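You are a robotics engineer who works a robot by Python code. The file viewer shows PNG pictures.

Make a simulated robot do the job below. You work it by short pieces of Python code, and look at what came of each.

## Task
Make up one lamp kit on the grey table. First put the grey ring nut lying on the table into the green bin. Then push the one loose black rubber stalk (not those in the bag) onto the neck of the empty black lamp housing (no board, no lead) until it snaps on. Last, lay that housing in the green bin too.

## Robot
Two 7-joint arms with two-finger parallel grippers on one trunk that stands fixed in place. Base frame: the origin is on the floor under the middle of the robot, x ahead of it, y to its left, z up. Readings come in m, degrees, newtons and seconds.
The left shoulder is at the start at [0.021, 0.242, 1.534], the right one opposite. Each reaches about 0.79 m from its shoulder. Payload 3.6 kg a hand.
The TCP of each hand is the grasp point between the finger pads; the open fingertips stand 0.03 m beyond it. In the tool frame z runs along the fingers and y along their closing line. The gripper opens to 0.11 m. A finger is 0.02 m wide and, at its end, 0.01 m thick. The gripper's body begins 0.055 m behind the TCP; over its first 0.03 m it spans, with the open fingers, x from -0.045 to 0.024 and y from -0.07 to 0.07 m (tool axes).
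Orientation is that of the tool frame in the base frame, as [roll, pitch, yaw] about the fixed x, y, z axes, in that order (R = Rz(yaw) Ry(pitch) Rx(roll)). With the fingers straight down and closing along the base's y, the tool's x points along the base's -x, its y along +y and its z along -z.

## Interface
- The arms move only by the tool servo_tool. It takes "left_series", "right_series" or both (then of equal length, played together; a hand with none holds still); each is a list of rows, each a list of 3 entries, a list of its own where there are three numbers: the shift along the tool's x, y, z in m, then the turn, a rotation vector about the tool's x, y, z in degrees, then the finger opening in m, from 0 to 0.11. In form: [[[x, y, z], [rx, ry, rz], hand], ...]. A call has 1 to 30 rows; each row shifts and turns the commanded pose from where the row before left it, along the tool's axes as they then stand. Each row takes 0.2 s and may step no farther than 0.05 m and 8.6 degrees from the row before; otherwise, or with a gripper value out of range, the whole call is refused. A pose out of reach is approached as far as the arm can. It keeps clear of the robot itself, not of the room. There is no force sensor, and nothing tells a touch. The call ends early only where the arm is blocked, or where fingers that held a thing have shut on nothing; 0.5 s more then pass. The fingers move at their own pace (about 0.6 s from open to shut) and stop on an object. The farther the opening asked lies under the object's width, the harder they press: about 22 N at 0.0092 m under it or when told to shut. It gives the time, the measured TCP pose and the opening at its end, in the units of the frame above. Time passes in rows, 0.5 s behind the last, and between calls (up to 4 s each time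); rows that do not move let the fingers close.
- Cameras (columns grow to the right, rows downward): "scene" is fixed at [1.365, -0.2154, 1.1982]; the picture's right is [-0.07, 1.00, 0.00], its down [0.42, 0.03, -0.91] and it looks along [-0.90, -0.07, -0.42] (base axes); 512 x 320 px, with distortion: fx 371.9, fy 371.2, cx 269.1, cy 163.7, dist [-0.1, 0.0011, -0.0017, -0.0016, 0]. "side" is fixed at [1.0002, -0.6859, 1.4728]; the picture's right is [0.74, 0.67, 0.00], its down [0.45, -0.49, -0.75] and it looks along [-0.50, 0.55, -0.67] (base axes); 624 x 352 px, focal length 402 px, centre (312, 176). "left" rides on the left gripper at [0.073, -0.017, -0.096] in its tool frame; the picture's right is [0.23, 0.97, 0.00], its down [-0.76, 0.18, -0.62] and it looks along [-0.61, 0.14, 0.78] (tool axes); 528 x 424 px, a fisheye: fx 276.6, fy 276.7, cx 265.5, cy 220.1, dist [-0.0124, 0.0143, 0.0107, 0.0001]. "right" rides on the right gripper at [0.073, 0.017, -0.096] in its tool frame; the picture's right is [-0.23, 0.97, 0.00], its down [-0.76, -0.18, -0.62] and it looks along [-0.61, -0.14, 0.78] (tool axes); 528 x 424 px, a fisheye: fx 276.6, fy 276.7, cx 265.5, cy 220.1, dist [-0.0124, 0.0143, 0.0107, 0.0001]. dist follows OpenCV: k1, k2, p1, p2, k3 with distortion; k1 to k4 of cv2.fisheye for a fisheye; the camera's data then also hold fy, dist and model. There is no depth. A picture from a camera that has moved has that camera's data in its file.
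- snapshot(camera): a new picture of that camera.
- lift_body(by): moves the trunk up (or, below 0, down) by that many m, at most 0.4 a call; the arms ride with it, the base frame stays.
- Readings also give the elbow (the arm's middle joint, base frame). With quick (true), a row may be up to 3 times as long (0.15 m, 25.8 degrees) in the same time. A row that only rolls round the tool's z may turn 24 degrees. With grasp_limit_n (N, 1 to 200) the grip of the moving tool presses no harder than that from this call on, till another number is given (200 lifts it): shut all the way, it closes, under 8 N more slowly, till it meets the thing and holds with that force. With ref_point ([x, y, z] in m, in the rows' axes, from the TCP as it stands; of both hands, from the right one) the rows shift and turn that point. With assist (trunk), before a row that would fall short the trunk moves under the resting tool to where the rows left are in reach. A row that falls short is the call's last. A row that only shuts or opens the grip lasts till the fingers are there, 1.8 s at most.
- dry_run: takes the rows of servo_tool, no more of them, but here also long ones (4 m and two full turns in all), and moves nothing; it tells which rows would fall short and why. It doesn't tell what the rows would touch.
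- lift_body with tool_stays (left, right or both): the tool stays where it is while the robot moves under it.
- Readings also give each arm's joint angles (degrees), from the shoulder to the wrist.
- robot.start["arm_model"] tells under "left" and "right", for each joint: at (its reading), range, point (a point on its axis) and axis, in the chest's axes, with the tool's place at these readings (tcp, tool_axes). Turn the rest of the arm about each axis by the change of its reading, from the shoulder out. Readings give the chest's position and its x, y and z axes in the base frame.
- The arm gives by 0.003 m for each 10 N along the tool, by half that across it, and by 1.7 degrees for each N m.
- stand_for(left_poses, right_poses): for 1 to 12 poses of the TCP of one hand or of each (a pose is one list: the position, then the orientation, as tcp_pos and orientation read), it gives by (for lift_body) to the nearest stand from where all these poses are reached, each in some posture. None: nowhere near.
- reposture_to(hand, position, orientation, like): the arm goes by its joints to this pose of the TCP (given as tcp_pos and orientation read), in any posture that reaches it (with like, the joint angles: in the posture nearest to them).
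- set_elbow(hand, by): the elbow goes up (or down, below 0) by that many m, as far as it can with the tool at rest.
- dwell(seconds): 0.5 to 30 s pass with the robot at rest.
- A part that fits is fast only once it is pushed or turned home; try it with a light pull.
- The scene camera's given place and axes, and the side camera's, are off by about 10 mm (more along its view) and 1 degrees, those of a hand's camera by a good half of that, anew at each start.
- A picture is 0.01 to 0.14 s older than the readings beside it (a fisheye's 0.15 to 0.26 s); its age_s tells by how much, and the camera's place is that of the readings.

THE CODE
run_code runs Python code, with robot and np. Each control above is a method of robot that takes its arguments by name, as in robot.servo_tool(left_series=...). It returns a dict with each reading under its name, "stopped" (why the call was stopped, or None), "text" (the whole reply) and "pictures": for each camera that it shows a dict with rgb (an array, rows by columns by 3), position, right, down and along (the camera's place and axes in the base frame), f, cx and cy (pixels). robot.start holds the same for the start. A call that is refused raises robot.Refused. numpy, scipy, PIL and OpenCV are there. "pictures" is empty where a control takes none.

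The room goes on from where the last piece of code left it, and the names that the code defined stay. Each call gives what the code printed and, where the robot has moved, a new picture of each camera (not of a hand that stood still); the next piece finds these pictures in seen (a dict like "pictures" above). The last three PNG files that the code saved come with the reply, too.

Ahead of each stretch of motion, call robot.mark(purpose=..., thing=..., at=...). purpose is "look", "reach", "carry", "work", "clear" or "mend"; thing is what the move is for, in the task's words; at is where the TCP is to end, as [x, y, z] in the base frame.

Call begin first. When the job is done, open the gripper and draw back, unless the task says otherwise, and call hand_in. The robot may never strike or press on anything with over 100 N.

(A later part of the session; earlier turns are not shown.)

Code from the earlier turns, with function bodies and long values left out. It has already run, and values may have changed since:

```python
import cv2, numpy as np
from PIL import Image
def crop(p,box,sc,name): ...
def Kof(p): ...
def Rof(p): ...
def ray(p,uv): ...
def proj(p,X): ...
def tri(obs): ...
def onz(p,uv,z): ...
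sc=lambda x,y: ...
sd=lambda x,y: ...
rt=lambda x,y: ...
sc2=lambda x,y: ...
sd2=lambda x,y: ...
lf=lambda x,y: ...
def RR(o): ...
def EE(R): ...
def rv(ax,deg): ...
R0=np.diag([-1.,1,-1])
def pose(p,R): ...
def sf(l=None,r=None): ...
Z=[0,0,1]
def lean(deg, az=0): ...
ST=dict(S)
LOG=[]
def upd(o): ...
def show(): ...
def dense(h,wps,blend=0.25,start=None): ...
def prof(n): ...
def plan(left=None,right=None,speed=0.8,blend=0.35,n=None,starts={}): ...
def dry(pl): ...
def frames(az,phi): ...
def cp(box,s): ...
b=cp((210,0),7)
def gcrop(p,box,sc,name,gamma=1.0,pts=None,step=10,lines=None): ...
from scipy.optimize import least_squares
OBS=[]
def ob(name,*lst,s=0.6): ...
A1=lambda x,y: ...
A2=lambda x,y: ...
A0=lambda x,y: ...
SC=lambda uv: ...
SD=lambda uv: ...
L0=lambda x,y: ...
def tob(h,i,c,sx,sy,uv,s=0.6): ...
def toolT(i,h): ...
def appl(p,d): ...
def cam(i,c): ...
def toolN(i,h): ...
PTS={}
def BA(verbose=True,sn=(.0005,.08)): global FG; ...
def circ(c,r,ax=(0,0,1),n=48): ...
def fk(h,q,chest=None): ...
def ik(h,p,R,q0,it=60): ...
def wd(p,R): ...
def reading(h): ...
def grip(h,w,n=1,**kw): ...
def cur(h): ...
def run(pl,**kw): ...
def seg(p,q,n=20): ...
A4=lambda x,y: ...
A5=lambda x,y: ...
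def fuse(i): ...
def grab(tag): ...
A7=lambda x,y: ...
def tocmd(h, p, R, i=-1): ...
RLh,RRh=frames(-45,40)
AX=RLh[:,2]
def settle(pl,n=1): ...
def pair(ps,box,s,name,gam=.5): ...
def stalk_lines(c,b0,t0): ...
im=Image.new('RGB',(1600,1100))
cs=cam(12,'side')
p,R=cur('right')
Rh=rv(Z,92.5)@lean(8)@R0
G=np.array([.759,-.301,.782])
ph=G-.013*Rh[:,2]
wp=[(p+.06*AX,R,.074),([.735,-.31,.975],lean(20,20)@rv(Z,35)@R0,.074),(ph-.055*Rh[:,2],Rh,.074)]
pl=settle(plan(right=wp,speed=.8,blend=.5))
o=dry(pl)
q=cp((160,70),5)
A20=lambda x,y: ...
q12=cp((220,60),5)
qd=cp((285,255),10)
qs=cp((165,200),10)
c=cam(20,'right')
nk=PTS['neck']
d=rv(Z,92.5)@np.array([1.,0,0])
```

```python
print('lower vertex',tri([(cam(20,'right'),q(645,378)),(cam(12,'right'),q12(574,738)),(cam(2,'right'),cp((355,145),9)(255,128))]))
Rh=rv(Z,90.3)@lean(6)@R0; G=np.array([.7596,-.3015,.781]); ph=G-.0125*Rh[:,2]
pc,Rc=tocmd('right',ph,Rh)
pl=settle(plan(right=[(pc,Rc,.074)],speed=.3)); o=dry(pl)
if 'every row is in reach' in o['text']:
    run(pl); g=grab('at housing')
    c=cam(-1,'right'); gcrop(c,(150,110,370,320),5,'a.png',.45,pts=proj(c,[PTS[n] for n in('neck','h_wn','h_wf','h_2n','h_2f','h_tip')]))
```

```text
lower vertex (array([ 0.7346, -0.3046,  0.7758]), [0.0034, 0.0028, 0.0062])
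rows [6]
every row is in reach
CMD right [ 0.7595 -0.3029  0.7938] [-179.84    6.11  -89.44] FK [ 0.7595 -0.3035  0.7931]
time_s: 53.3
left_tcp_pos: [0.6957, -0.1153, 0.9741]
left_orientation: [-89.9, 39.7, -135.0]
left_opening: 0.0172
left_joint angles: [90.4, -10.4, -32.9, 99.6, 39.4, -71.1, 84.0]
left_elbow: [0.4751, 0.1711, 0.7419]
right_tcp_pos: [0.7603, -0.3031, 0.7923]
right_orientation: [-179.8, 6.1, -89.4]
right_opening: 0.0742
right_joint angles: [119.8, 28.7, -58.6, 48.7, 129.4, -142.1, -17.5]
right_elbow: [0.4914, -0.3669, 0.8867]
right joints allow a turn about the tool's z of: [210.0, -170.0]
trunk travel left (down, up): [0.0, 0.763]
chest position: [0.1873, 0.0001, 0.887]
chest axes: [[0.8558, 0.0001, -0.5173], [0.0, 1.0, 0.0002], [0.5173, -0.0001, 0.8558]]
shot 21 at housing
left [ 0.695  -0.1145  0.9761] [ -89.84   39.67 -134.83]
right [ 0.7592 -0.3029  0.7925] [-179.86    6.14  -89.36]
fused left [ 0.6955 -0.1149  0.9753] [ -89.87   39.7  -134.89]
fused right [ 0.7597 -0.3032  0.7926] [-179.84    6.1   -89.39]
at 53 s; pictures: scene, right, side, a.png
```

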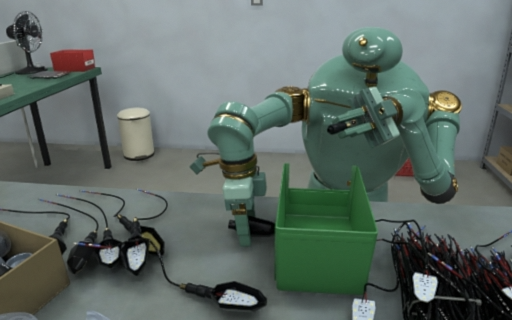

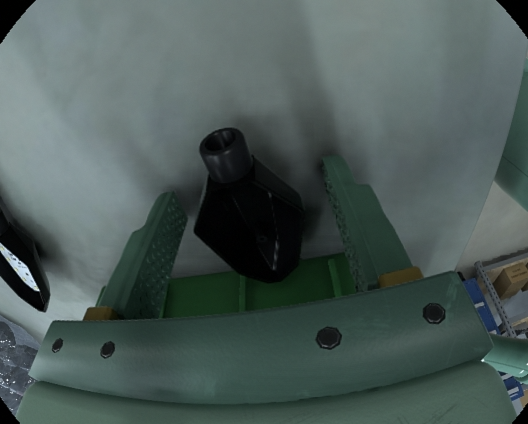

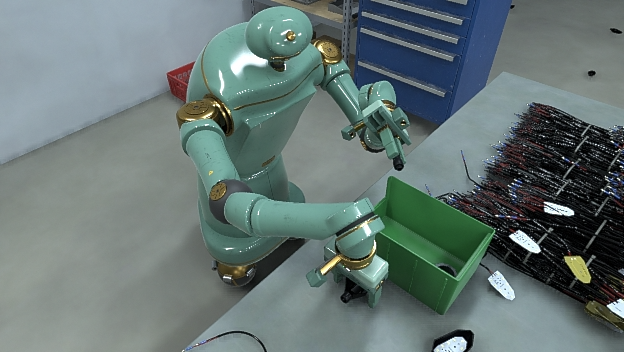

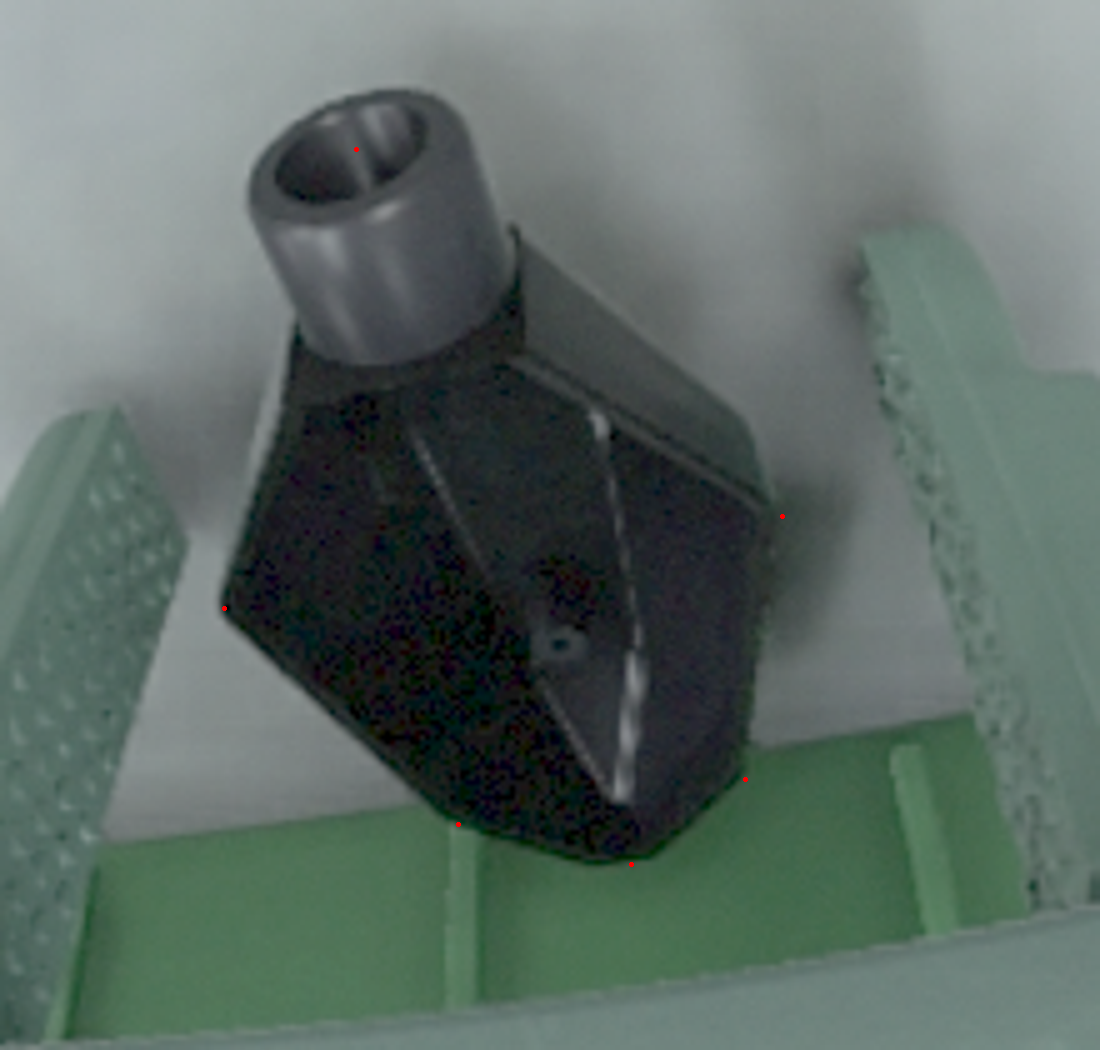

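```python
grip('right',0.0,n=2); g=grab('housing gripped')
if .045<ST['right_opening']<.056:
    robot.mark(purpose='carry',thing='empty black lamp housing',at=[.765,-.20,.99])
    p,R=cur('right')
    run(settle(plan(right=[(p+[-.003,-.012,.04],lean(2)@R,0.)],speed=.3))); g=grab('housing lifted')
pair([LOG[i]['right'] for i in(-3,-2,-1)],(180,120,315,295),4,'a.png',.45)
```

```text
CMD right [ 0.7595 -0.3029  0.7938] [-179.84    6.11  -89.44] FK [ 0.7599 -0.3035  0.7936]
time_s: 54.4
left_tcp_pos: [0.6958, -0.1153, 0.974]
left_orientation: [-89.9, 39.7, -135.0]
left_opening: 0.0172
left_joint angles: [90.3, -10.4, -32.9, 99.6, 39.4, -71.1, 84.0]
left_elbow: [0.4751, 0.1711, 0.7419]
right_tcp_pos: [0.7605, -0.3035, 0.7923]
right_orientation: [179.9, 6.3, -89.8]
right_opening: 0.0511
right_joint angles: [120.0, 28.5, -58.7, 48.2, 129.5, -142.2, -17.3]
right_elbow: [0.4893, -0.3692, 0.8873]
right joints allow a turn about the tool's z of: [210.0, -170.0]
trunk travel left (down, up): [0.0, 0.763]
chest position: [0.1873, 0.0001, 0.887]
chest axes: [[0.8558, 0.0001, -0.5174], [0.0, 1.0, 0.0002], [0.5174, -0.0001, 0.8558]]
shot 22 housing gripped
left [ 0.695  -0.1145  0.9761] [ -89.85   39.68 -134.83]
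right [ 0.759  -0.3048  0.7937] [179.93   6.2  -89.74]
fused left [ 0.6956 -0.1149  0.975 ] [ -89.91   39.67 -134.91]
fused right [ 0.7598 -0.3039  0.7932] [179.94   6.2  -89.77]
CMD right [ 0.7565 -0.3149  0.8338] [-177.83    6.08  -89.23] FK [ 0.7565 -0.3149  0.8337]
time_s: 55.6
left_tcp_pos: [0.6958, -0.1152, 0.9739]
left_orientation: [-89.9, 39.7, -135.0]
left_opening: 0.0172
left_joint angles: [90.3, -10.4, -32.9, 99.7, 39.4, -71.1, 84.0]
left_elbow: [0.4751, 0.1711, 0.7419]
right_tcp_pos: [0.7568, -0.3157, 0.8339]
right_orientation: [-177.9, 5.9, -89.5]
right_opening: 0.0511
right_joint angles: [124.6, 29.7, -59.8, 47.9, 133.6, -145.7, -15.4]
right_elbow: [0.4857, -0.3762, 0.9103]
right joints allow a turn about the tool's z of: [210.0, -170.0]
trunk travel left (down, up): [0.0, 0.763]
chest position: [0.1873, 0.0001, 0.887]
chest axes: [[0.8558, 0.0001, -0.5173], [0.0, 1.0, 0.0002], [0.5173, -0.0001, 0.8558]]
shot 23 housing lifted
left [ 0.695  -0.1144  0.976 ] [ -89.85   39.68 -134.83]
right [ 0.7571 -0.3157  0.8325] [-177.92    5.91  -89.56]
fused left [ 0.6954 -0.1148  0.9751] [ -89.87   39.68 -134.9 ]
fused right [ 0.7568 -0.3154  0.8334] [-177.9     5.92  -89.52]
at 56 s; pictures: scene, right, side, a.png
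```

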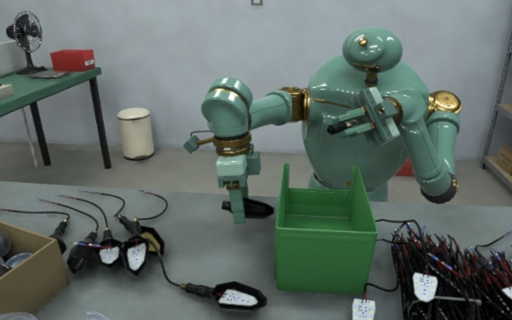

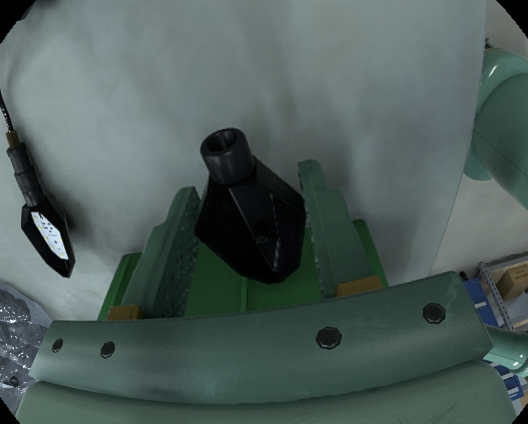

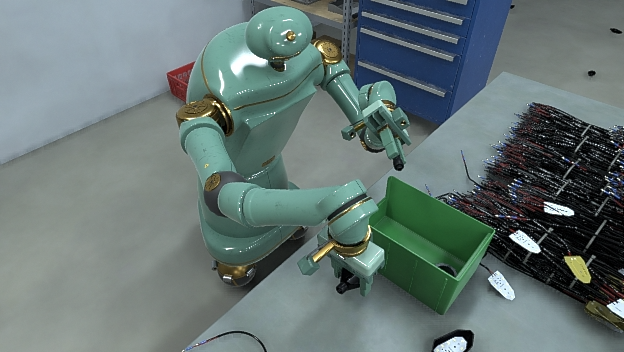

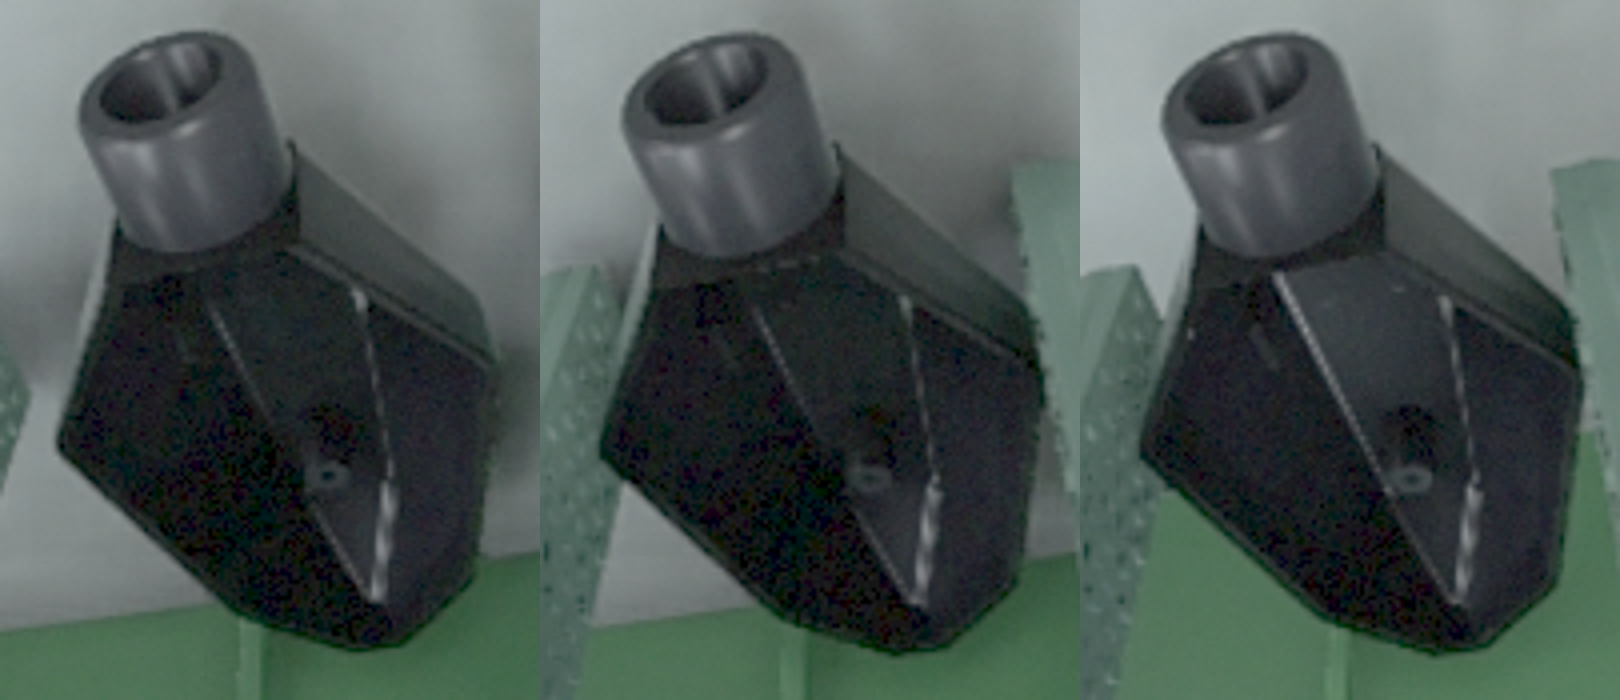

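```python
q=cp((150,110),5); A21=lambda x,y:(21,'right',q(x,y))
ob('neck',A21(351,152),s=.4); ob('h_wf',A21(219,606)); ob('h_wn',A21(776,512),s=.8); ob('h_2n',A21(746,774),s=1); ob('h_2f',A21(450,822),s=1); ob('h_tip',A21(620,861),s=1)
ob('h_boss',A21(560,644),(20,'right',cp((160,70),5)(497,568)),s=.4)
ob('h_c1',A21(522,350),(20,'right',cp((160,70),5)(488,289)),s=.6)
BA(False,sn=(.001,.12))
p,R=toolN(21,'right'); HT={n:R.T@(PTS[n]-p) for n in('neck','h_c1','h_wn','h_wf','h_2n','h_2f','h_tip','h_boss')}
for n in HT: print(n,PTS[n],HT[n])
def tcam(i,h,c=None):
    # camera c of shot i expressed in the tool frame of hand h
    p,R=toolN(i,h); k=dict(cam(i,c or h)); k['position']=R.T@(k['position']-p)
    for a_ in('right','down','along'): k[a_]=R.T@k[a_]
    return k
kr=tcam(23,'right'); nk=HT['neck']
ims=[]
for t in (10,15,20):
    d=np.array([-np.cos(np.radians(t)),0,np.sin(np.radians(t))])
    ims.append(gcrop(kr,(195,122,262,192),8,None,.45,lines=[proj(kr,circ(nk,.0056,d)),proj(kr,circ(nk+.001*d,.0085,d)),proj(kr,circ(nk+.015*d,.0085,d))]))
im=Image.new('RGB',(ims[0].width*3,ims[0].height)); [im.paste(i,(k*i.width,0)) for k,i in enumerate(ims)]; im.save('a.png')
gcrop(kr,(195,122,262,192),15,'b.png',.5)
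```

```text
rms 0.5256795903435998
right [ 0.0073 -0.0046  0.0074] [-0.0848  0.3528  0.5764] +- [0.0004 0.0006 0.0008]
left [-0.0013 -0.0077  0.0078] [-0.2173  0.1307 -0.6452] +- [0.0005 0.0007 0.0009]
scene [ 0.0103  0.0037 -0.0013] [ 0.3328 -0.7175 -0.722 ] +- [0.0028 0.0031 0.0025]
side [-0.0025  0.0016  0.0096] [-0.046  -0.1622 -0.0519] +- [0.0054 0.0043 0.0024]
FG [0.0097 0.0008 0.029 ]
('bin_fr', 3, 'left', array([ 1.6114, -0.4997]))
('w1', 4, 'right', array([ 1.2006, -0.0868]))
('neck', 2, 'right', array([0.7282, 1.0784]))
('bin_farl', 16, 'left', array([-1.4483, -0.4159]))
('h_tip', 12, 'right', array([-1.3921,  0.189 ]))
('lefttip', 1, 'left', array([ 1.1966, -1.0329]))
('righttip', 3, 'side', array([ 0.8041, -1.5461]))
neck [ 0.7599 -0.3389  0.781 ] [ 0.0367 -0.0002  0.0079]
h_c1 [ 0.7505 -0.3245  0.7904] [0.0214 0.009  0.0001]
h_wn [ 0.7343 -0.3005  0.7872] [-0.0024  0.025   0.0059]
h_wf [ 0.7851 -0.3011  0.7867] [-0.0011 -0.0258  0.0064]
h_2n [ 0.7426 -0.2532  0.7797] [-0.0485  0.0162  0.0183]
h_2f [ 0.7763 -0.2562  0.7819] [-0.0454 -0.0175  0.0159]
h_tip [ 0.7599 -0.2362  0.7778] [-0.065  -0.0013  0.0221]
h_boss [ 0.7602 -0.2696  0.7696] [-0.0309 -0.0012  0.0267]
at 56 s; pictures: a.png, b.png
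```

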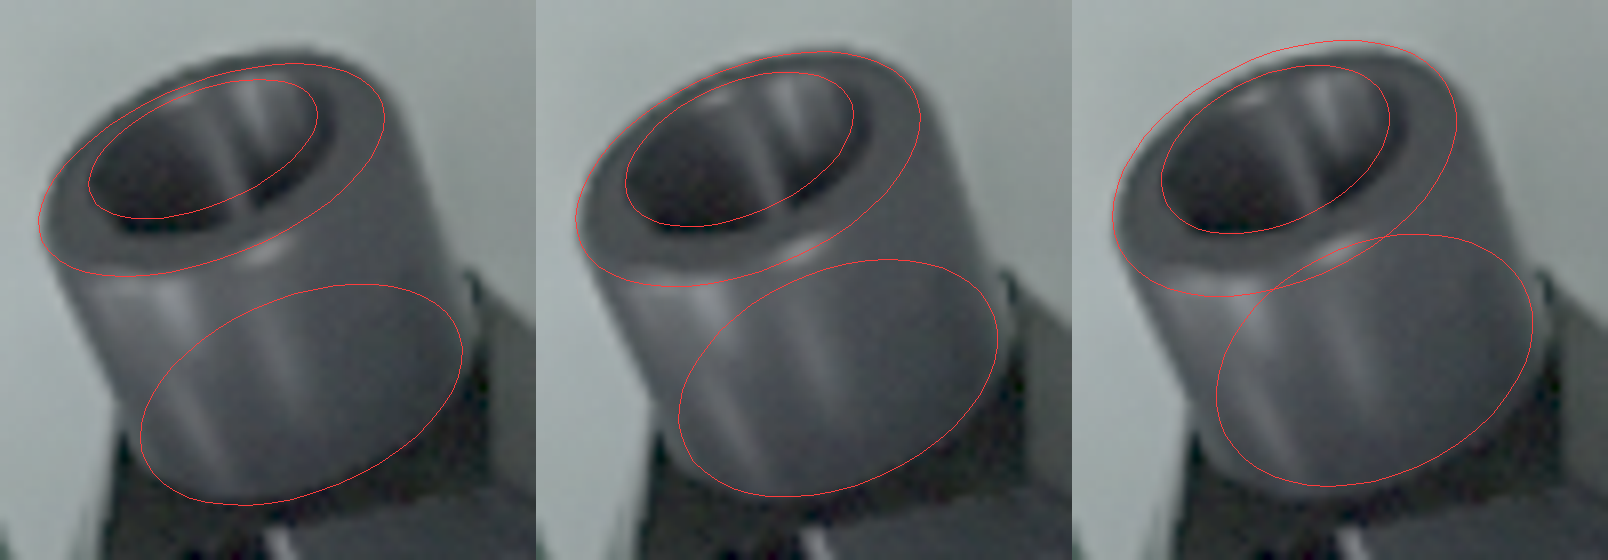

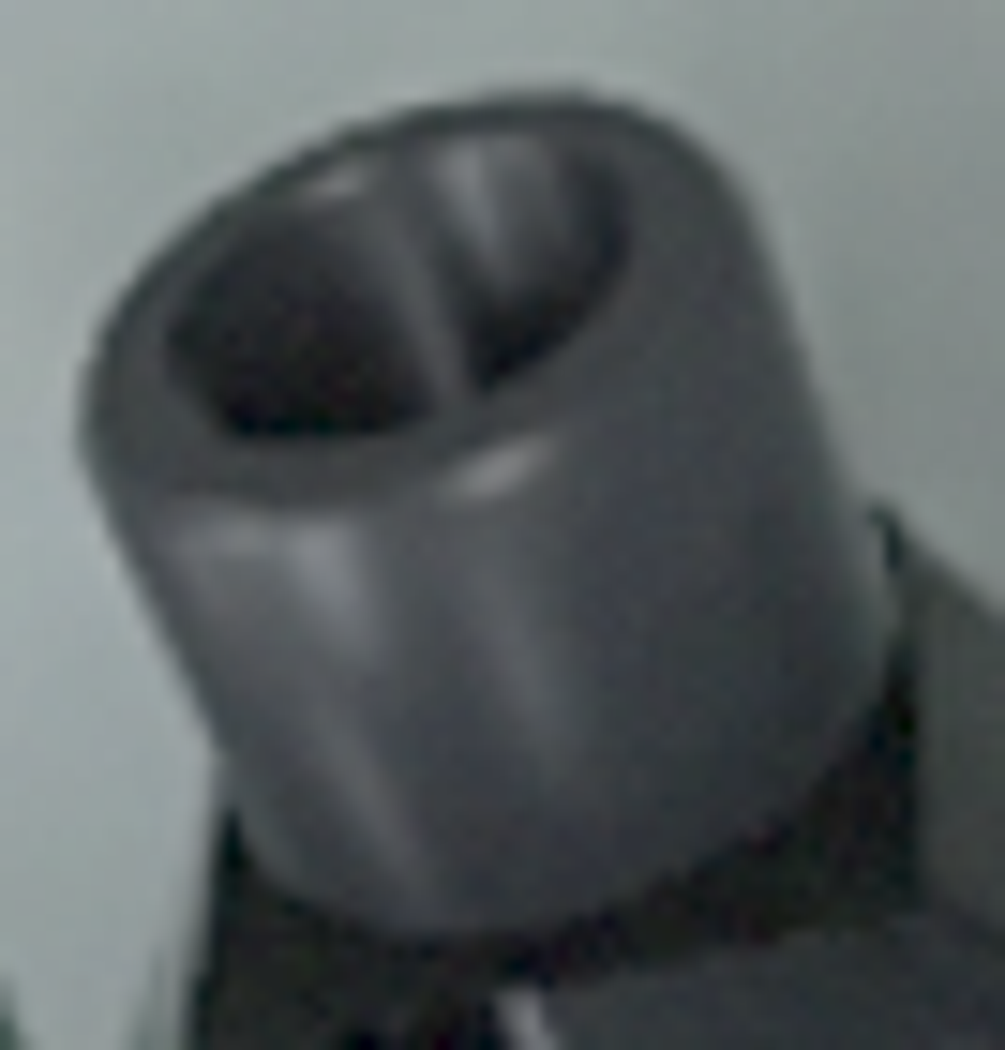

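```python
o_,d_=ray(kr,cp((195,122),15)(398,288)); NK=o_+d_*((HT['neck']-o_)@d_); print(NK)
ND=np.array([-np.cos(np.radians(14.3)),-.008,np.sin(np.radians(14.3))]); ND/=np.linalg.norm(ND)
def align(u,v):
    ax=np.cross(u,v); s=np.linalg.norm(ax); return np.eye(3) if s<1e-9 else rv(ax,np.degrees(np.arctan2(s,u@v)))
plf,Rl=toolT(23,'left'); aL=Rl[:,2]; tipW=plf+Rl@[0,0,.0555]
Ra=align(RRh@ND,aL)@RRh; pa=tipW+.012*aL-Ra@NK; print(pa,EE(Ra))
wp=[([.745,-.335,.945],lean(12)@rv(Z,45)@lean(6)@R0,0.),(pa+.045*aL,Ra,0.),(pa,Ra,0.)]
pl=settle(plan(right=wp,speed=.75,blend=.5)); o=dry(pl)
if 'every row is in reach' in o['text']:
    run(pl); g=grab('assembly standoff')
    gcrop(g['right'],(150,0,330,200),5,'a.png',.5); gcrop(g['left'],(200,70,340,250),6,'b.png',.5); gcrop(g['scene'],(280,90,390,165),12,'c.png',.6)
```

```text
[0.0363 0.0001 0.0079]
[ 0.7592 -0.1934  0.9881] [139.0944536672922, 11.304233408896657, 126.0614194870059]
rows [28]
every row is in reach
CMD right [ 0.7592 -0.1934  0.9881] [139.09  11.3  126.06] FK [ 0.7592 -0.1933  0.9875]
time_s: 61.4
left_tcp_pos: [0.6958, -0.1152, 0.974]
left_orientation: [-89.9, 39.7, -135.0]
left_opening: 0.0172
left_joint angles: [90.3, -10.4, -32.9, 99.6, 39.4, -71.1, 84.0]
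left_elbow: [0.4751, 0.1711, 0.7419]
right_tcp_pos: [0.7592, -0.1946, 0.9865]
right_orientation: [139.3, 11.3, 125.8]
right_opening: 0.0511
right_joint angles: [143.1, 36.5, -76.8, 77.5, 116.2, -95.4, 122.6]
right_elbow: [0.4492, -0.4052, 0.9835]
right joints allow a turn about the tool's z of: [50.0, -300.0]
trunk travel left (down, up): [0.0, 0.763]
chest position: [0.1873, 0.0001, 0.887]
chest axes: [[0.8558, 0.0, -0.5173], [0.0, 1.0, 0.0001], [0.5173, -0.0001, 0.8558]]
shot 24 assembly standoff
left [ 0.695  -0.1144  0.9761] [ -89.85   39.68 -134.82]
right [ 0.7597 -0.1939  0.9857] [139.15  11.36 125.79]
fused left [ 0.6956 -0.1148  0.975 ] [ -89.9    39.67 -134.91]
fused right [ 0.7594 -0.194   0.9866] [139.2   11.34 125.78]
at 61 s; pictures: scene, right, side, a.png, b.png, c.png
```

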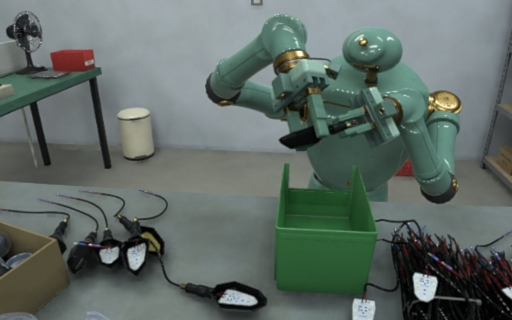

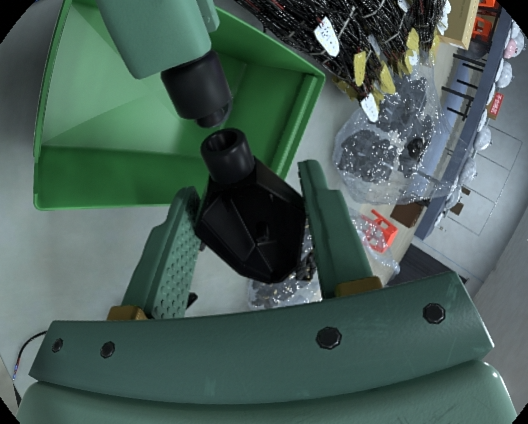

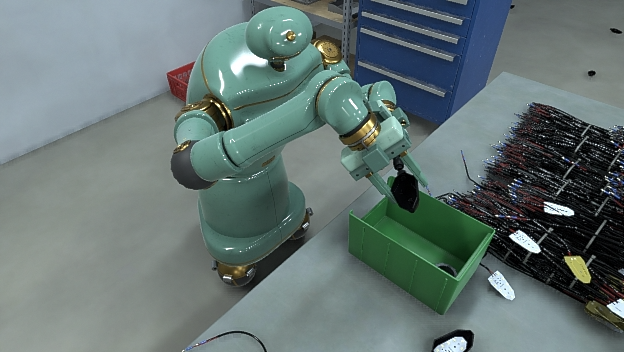

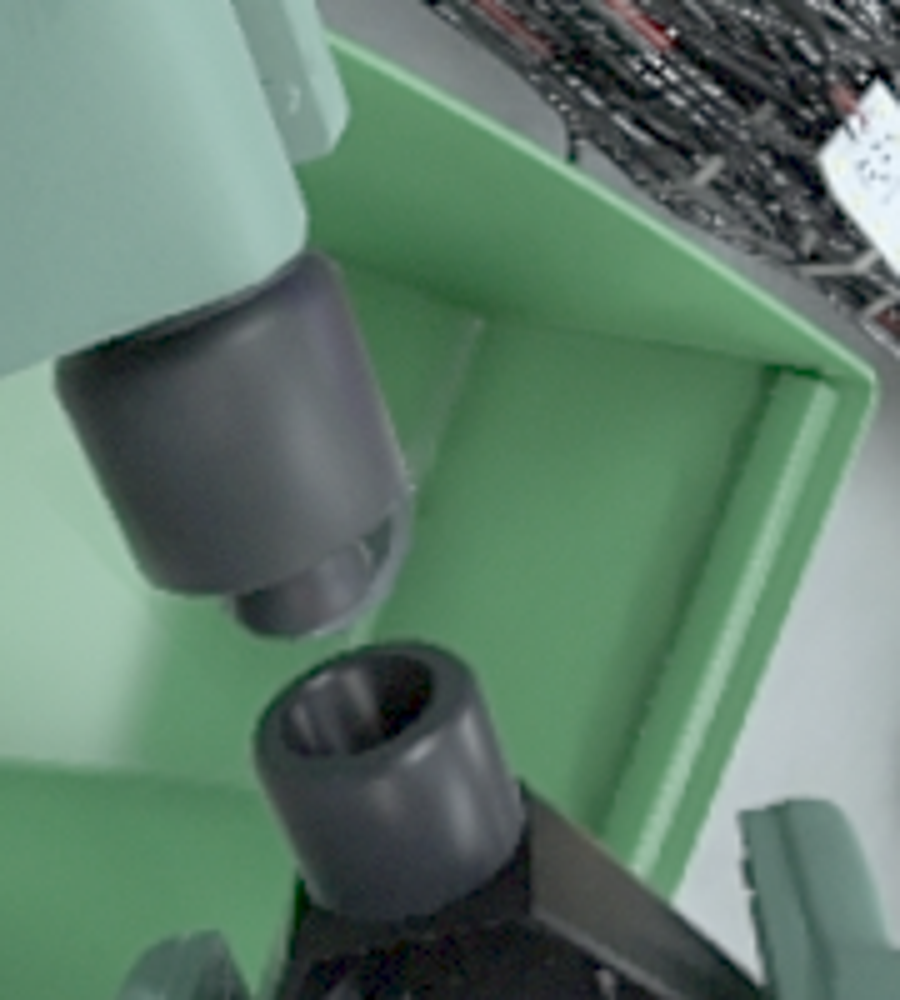

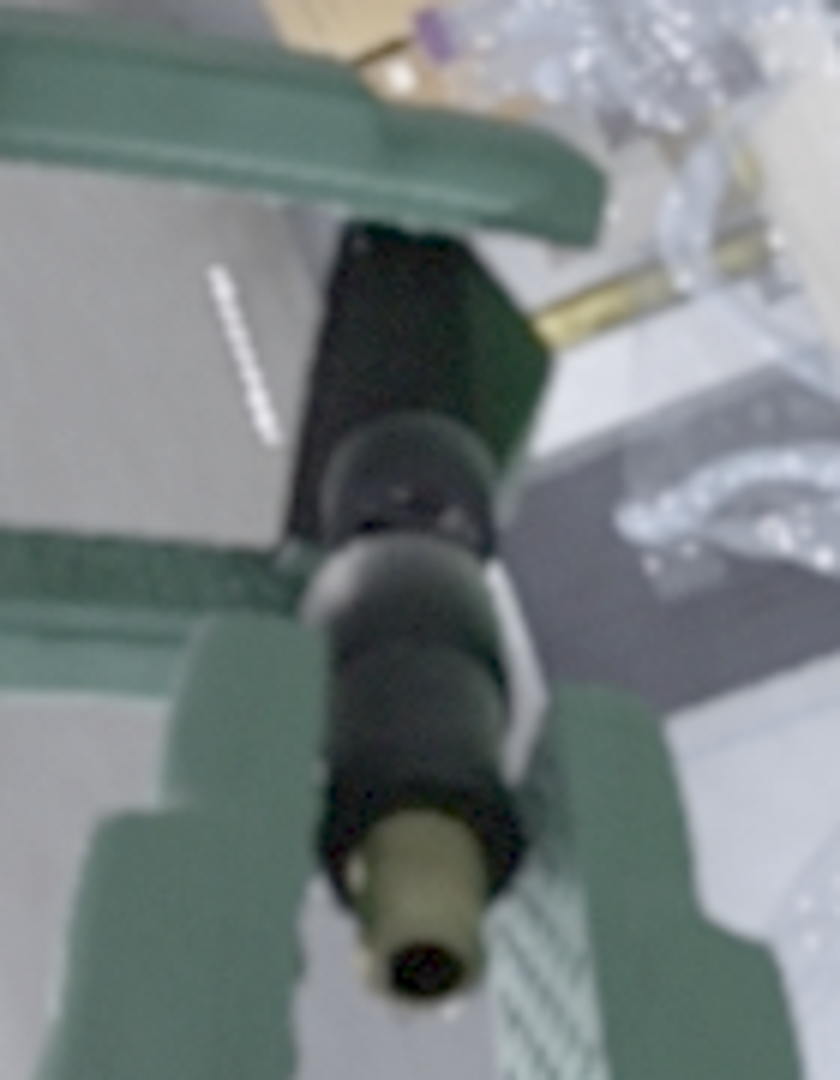

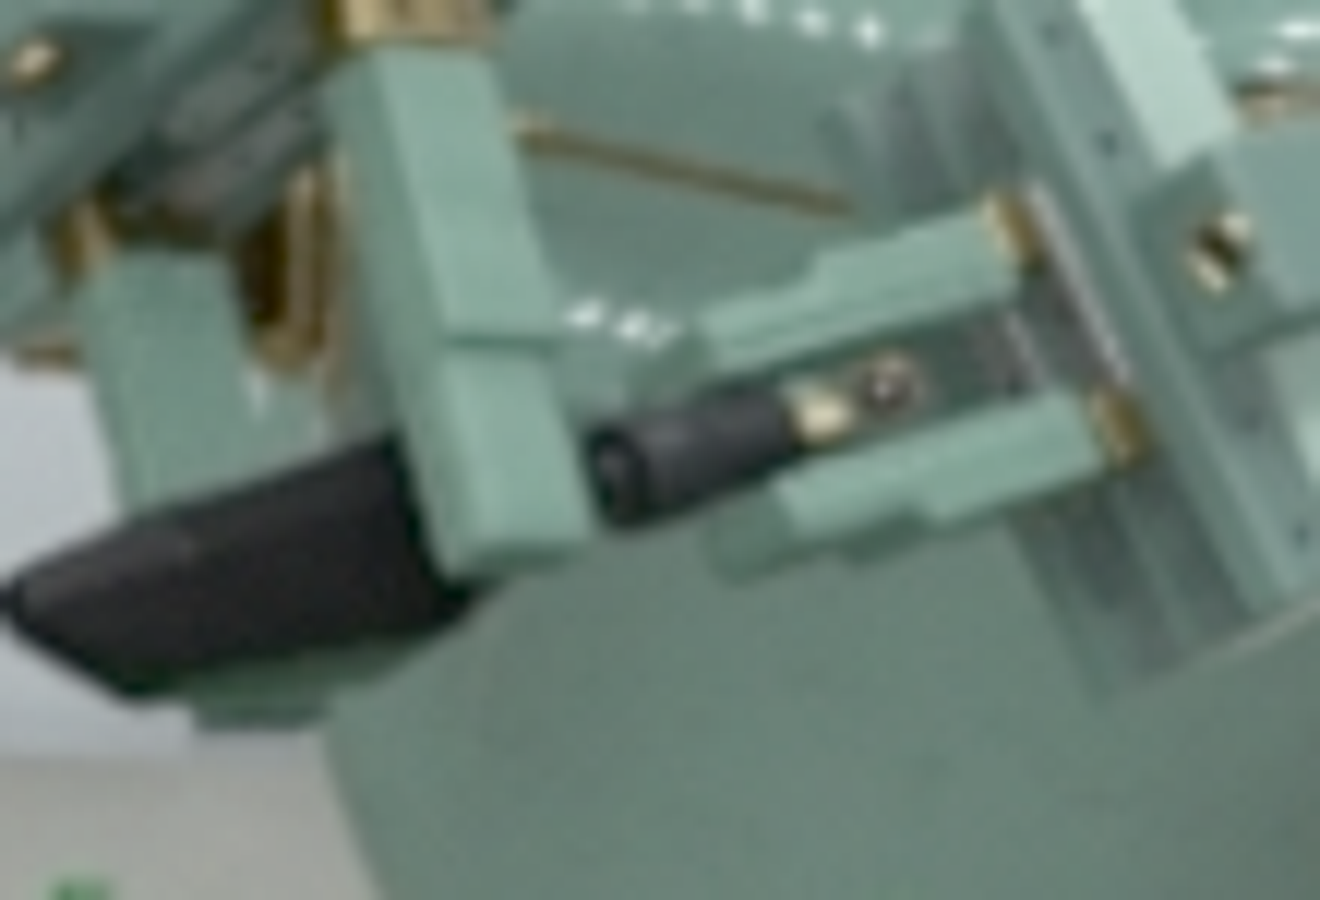

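```python
SP=[(0,.0048),(.0125,.0084),(.0325,.009),(.049,.009),(.0553,.0047)]
def overlay(i,dt=np.zeros(3),b0=np.array([0,0,.0003]),t0=np.array([0,0,.0556]),boxr=(155,40,265,190),boxl=(235,125,305,245),sr=7,sl=9):
    # all in the left tool frame; dt shifts the right hand
    plf,Rl=toolN(i,'left'); pr,Rr=toolN(i,'right')
    kr=tcam(i,'left','right'); kr['position']=kr['position']+dt; kl=tcam(i,'left')
    nk=Rl.T@(pr+Rr@NK-plf)+dt; nd=Rl.T@Rr@ND; print('neck in L',nk,nd)
    ims=[]
    for k,box,s in((kr,boxr,sr),(kl,boxl,sl)):
        L=stalk_lines(k,b0,t0)+[proj(k,circ(nk,.0058,nd)),proj(k,circ(nk+.001*nd,.0087,nd)),proj(k,circ(nk+.015*nd,.0087,nd))]
        ims.append(gcrop(k,box,s,None,.5,lines=L)); ims.append(gcrop(k,box,s,None,.5))
    for nm,(u,v) in(('a.png',ims[:2]),('b.png',ims[2:])):
        im=Image.new('RGB',(u.width*2,u.height)); im.paste(v,(0,0)); im.paste(u,(u.width,0)); im.save(nm)
    return kr,kl,nk,nd
_=overlay(24)
```

```text
neck in L [0.0011 0.001  0.0679] [ 0.0037 -0.0041  1.    ]
at 61 s; pictures: a.png, b.png
```

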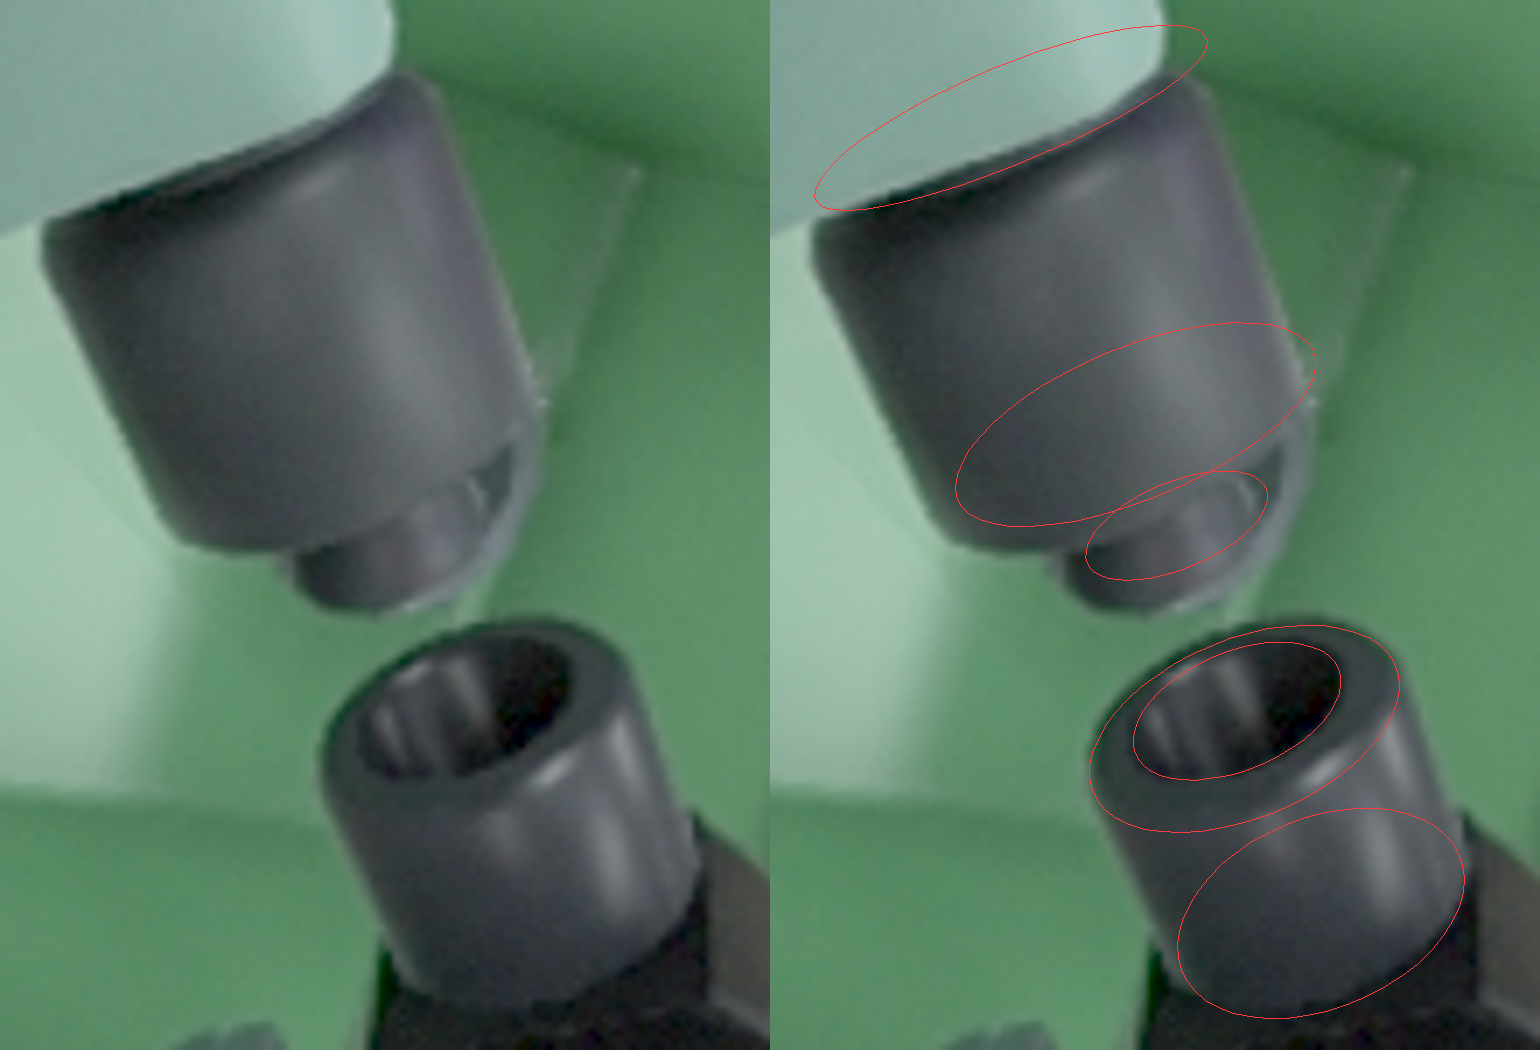

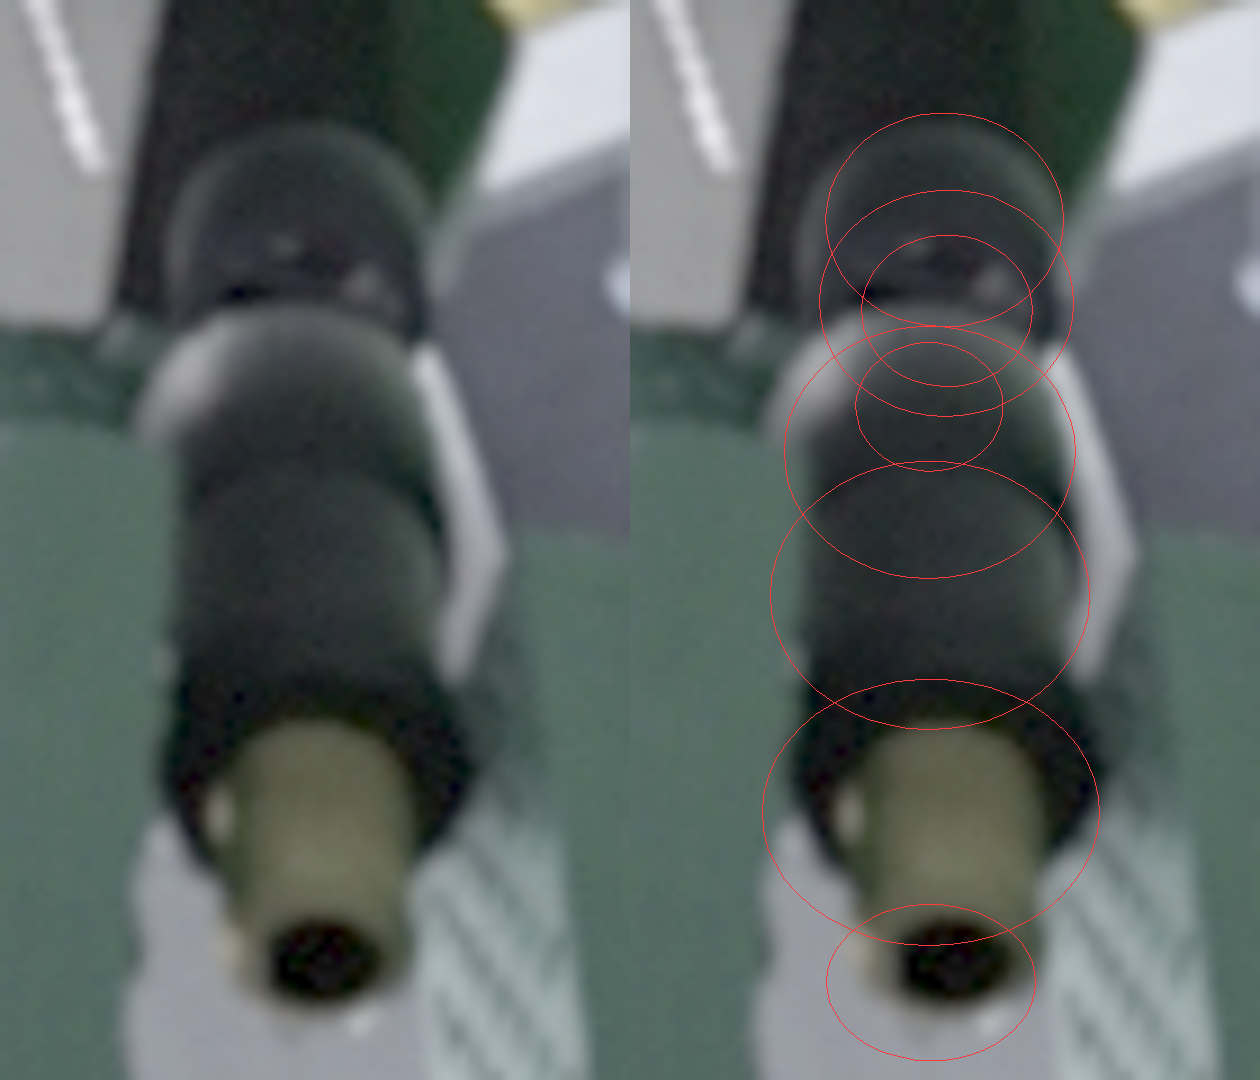

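```python
qr=cp((155,40),7); ql=cp((235,125),9)
def rl(o,d,p,a_): n=np.cross(d,a_); return abs((p-o)@n)/np.linalg.norm(n)
def rc(k,uv,c,r,a_): return np.min(np.linalg.norm(proj(k,circ(c,r,a_,720))-np.array(uv),axis=1))
kr0,kl0,nk0,nd0=overlay(24)
def unpack(x):
    a_=np.array([x[3],x[4],1.]); return x[:3],a_/np.linalg.norm(a_),x[5:8]
def rim(k,uv,c,r,a_):
    o,d=ray(k,uv); Pp=circ(c,r,a_,400); U=proj(k,Pp); j=np.argmin(np.linalg.norm(U[:-1]-uv,axis=1)); t=U[j+1]-U[j-1 if j else -2]; n=np.array([t[1],-t[0]])/np.linalg.norm(t); return (np.array(uv)-U[j])@n
def res(x):
    b0,a_,dt=unpack(x); rt_,rn,ss,st,rp,rcol=x[8:14]; k=dict(kr0); k['position']=kr0['position']+dt; nk=nk0+dt; r=[]
    for uv in [(47,283),(110,415),(157,512),(448,118),(487,245),(525,372)]: r.append((rl(*ray(k,qr(*uv)),b0,a_)-rt_)/.00015)
    for uv in [(293,572),(484,510)]: r.append((rl(*ray(k,qr(*uv)),b0,a_)-rp)/.0002)
    for uv in [(240,553),(380,528),(480,465)]: r.append(rim(k,qr(*uv),b0+a_*ss,rt_-.0003,a_)/.7)
    for uv in [(330,603),(380,613),(440,597)]: r.append(rim(k,qr(*uv),b0+a_*st,rp-.0003,a_)/.7)
    for uv in [(166,270),(432,290),(428,225)]: r.append((rl(*ray(kl0,ql(*uv)),nk,nd0)-rn)/.0003)
    r.append(rim(kl0,ql(300,121),nk+.0145*nd0,rn,nd0)/1.)
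    for uv in [(135,425),(432,440),(447,540)]: r.append((rl(*ray(kl0,ql(*uv)),b0,a_)-rt_)/.0003)
    for uv in [(160,775),(475,780)]: r.append((rl(*ray(kl0,ql(*uv)),b0,a_)-rcol)/.0003)
    r.append(rim(kl0,ql(295,305),b0+a_*(ss-.0005),rt_,a_)/.8)
    r+=list((proj(kl0,b0)[0]-ql(322,961))/.5)
    r+=list(dt/.0012)+[(rt_-.0091)/.0003,(rn-.0088)/.0002,(ss-.049)/.0007,(st-.0553)/.0005,(rp-.0048)/.0005,(rcol-.0083)/.0005,(b0[2]-.0004)/.001]
    return np.array(r)
so=least_squares(res,[0,0,.0004,0,0,0,0,0,.009,.0088,.049,.0553,.0048,.0083],x_scale=.001,diff_step=None,jac='3-point'); x=so.x
b0,aS,dt=unpack(x); print(x*1000); print(np.sqrt(np.diag(np.linalg.inv(so.jac.T@so.jac)))*1000); print(so.fun.round(1))
t0=b0+aS*x[11]; print('tip',t0,'neck',nk0+dt,'tilt deg',np.degrees(aS[:2]),np.degrees(nd0[:2]))
SP=[(0,.0048),(.0125,x[13]),(.0325,x[8]),(x[10],x[8]),(x[11],x[12])]; XS=x.copy()
_=overlay(24,dt,b0,t0)
```

```text
neck in L [0.0011 0.001  0.0679] [ 0.0037 -0.0041  1.    ]
[  1.0325   0.8546   1.0725  -8.2188 -44.7092  -0.4814  -0.9651  -0.7967   9.2922   9.0527  48.9442  55.511    4.7746   7.9155]
[0.514  0.2173 0.6198 6.9892 5.9505 0.456  0.2041 0.7029 0.0605 0.1395 0.3923 0.3824 0.133  0.2003]
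[ 0.8  0.7  0.5  1.5  0.  -1.8 -0.2  0.9 -1.1  1.  -0.2 -2.3  0.1  1.7  1.3 -0.1  0.8 -0.3 -0.8 -0.5 -1.2 -1.3  0.9  0.3  0.6 -0.1 -0.4 -0.8 -0.7
  0.6  1.3 -0.1  0.4 -0.1 -0.8  0.7]
tip [ 0.0006 -0.0016  0.0565] neck [0.0006 0.     0.0671] tilt deg [-0.4704 -2.559 ] [ 0.2093 -0.237 ]
neck in L [0.0006 0.     0.0671] [ 0.0037 -0.0041  1.    ]
at 61 s; pictures: a.png, b.png
```

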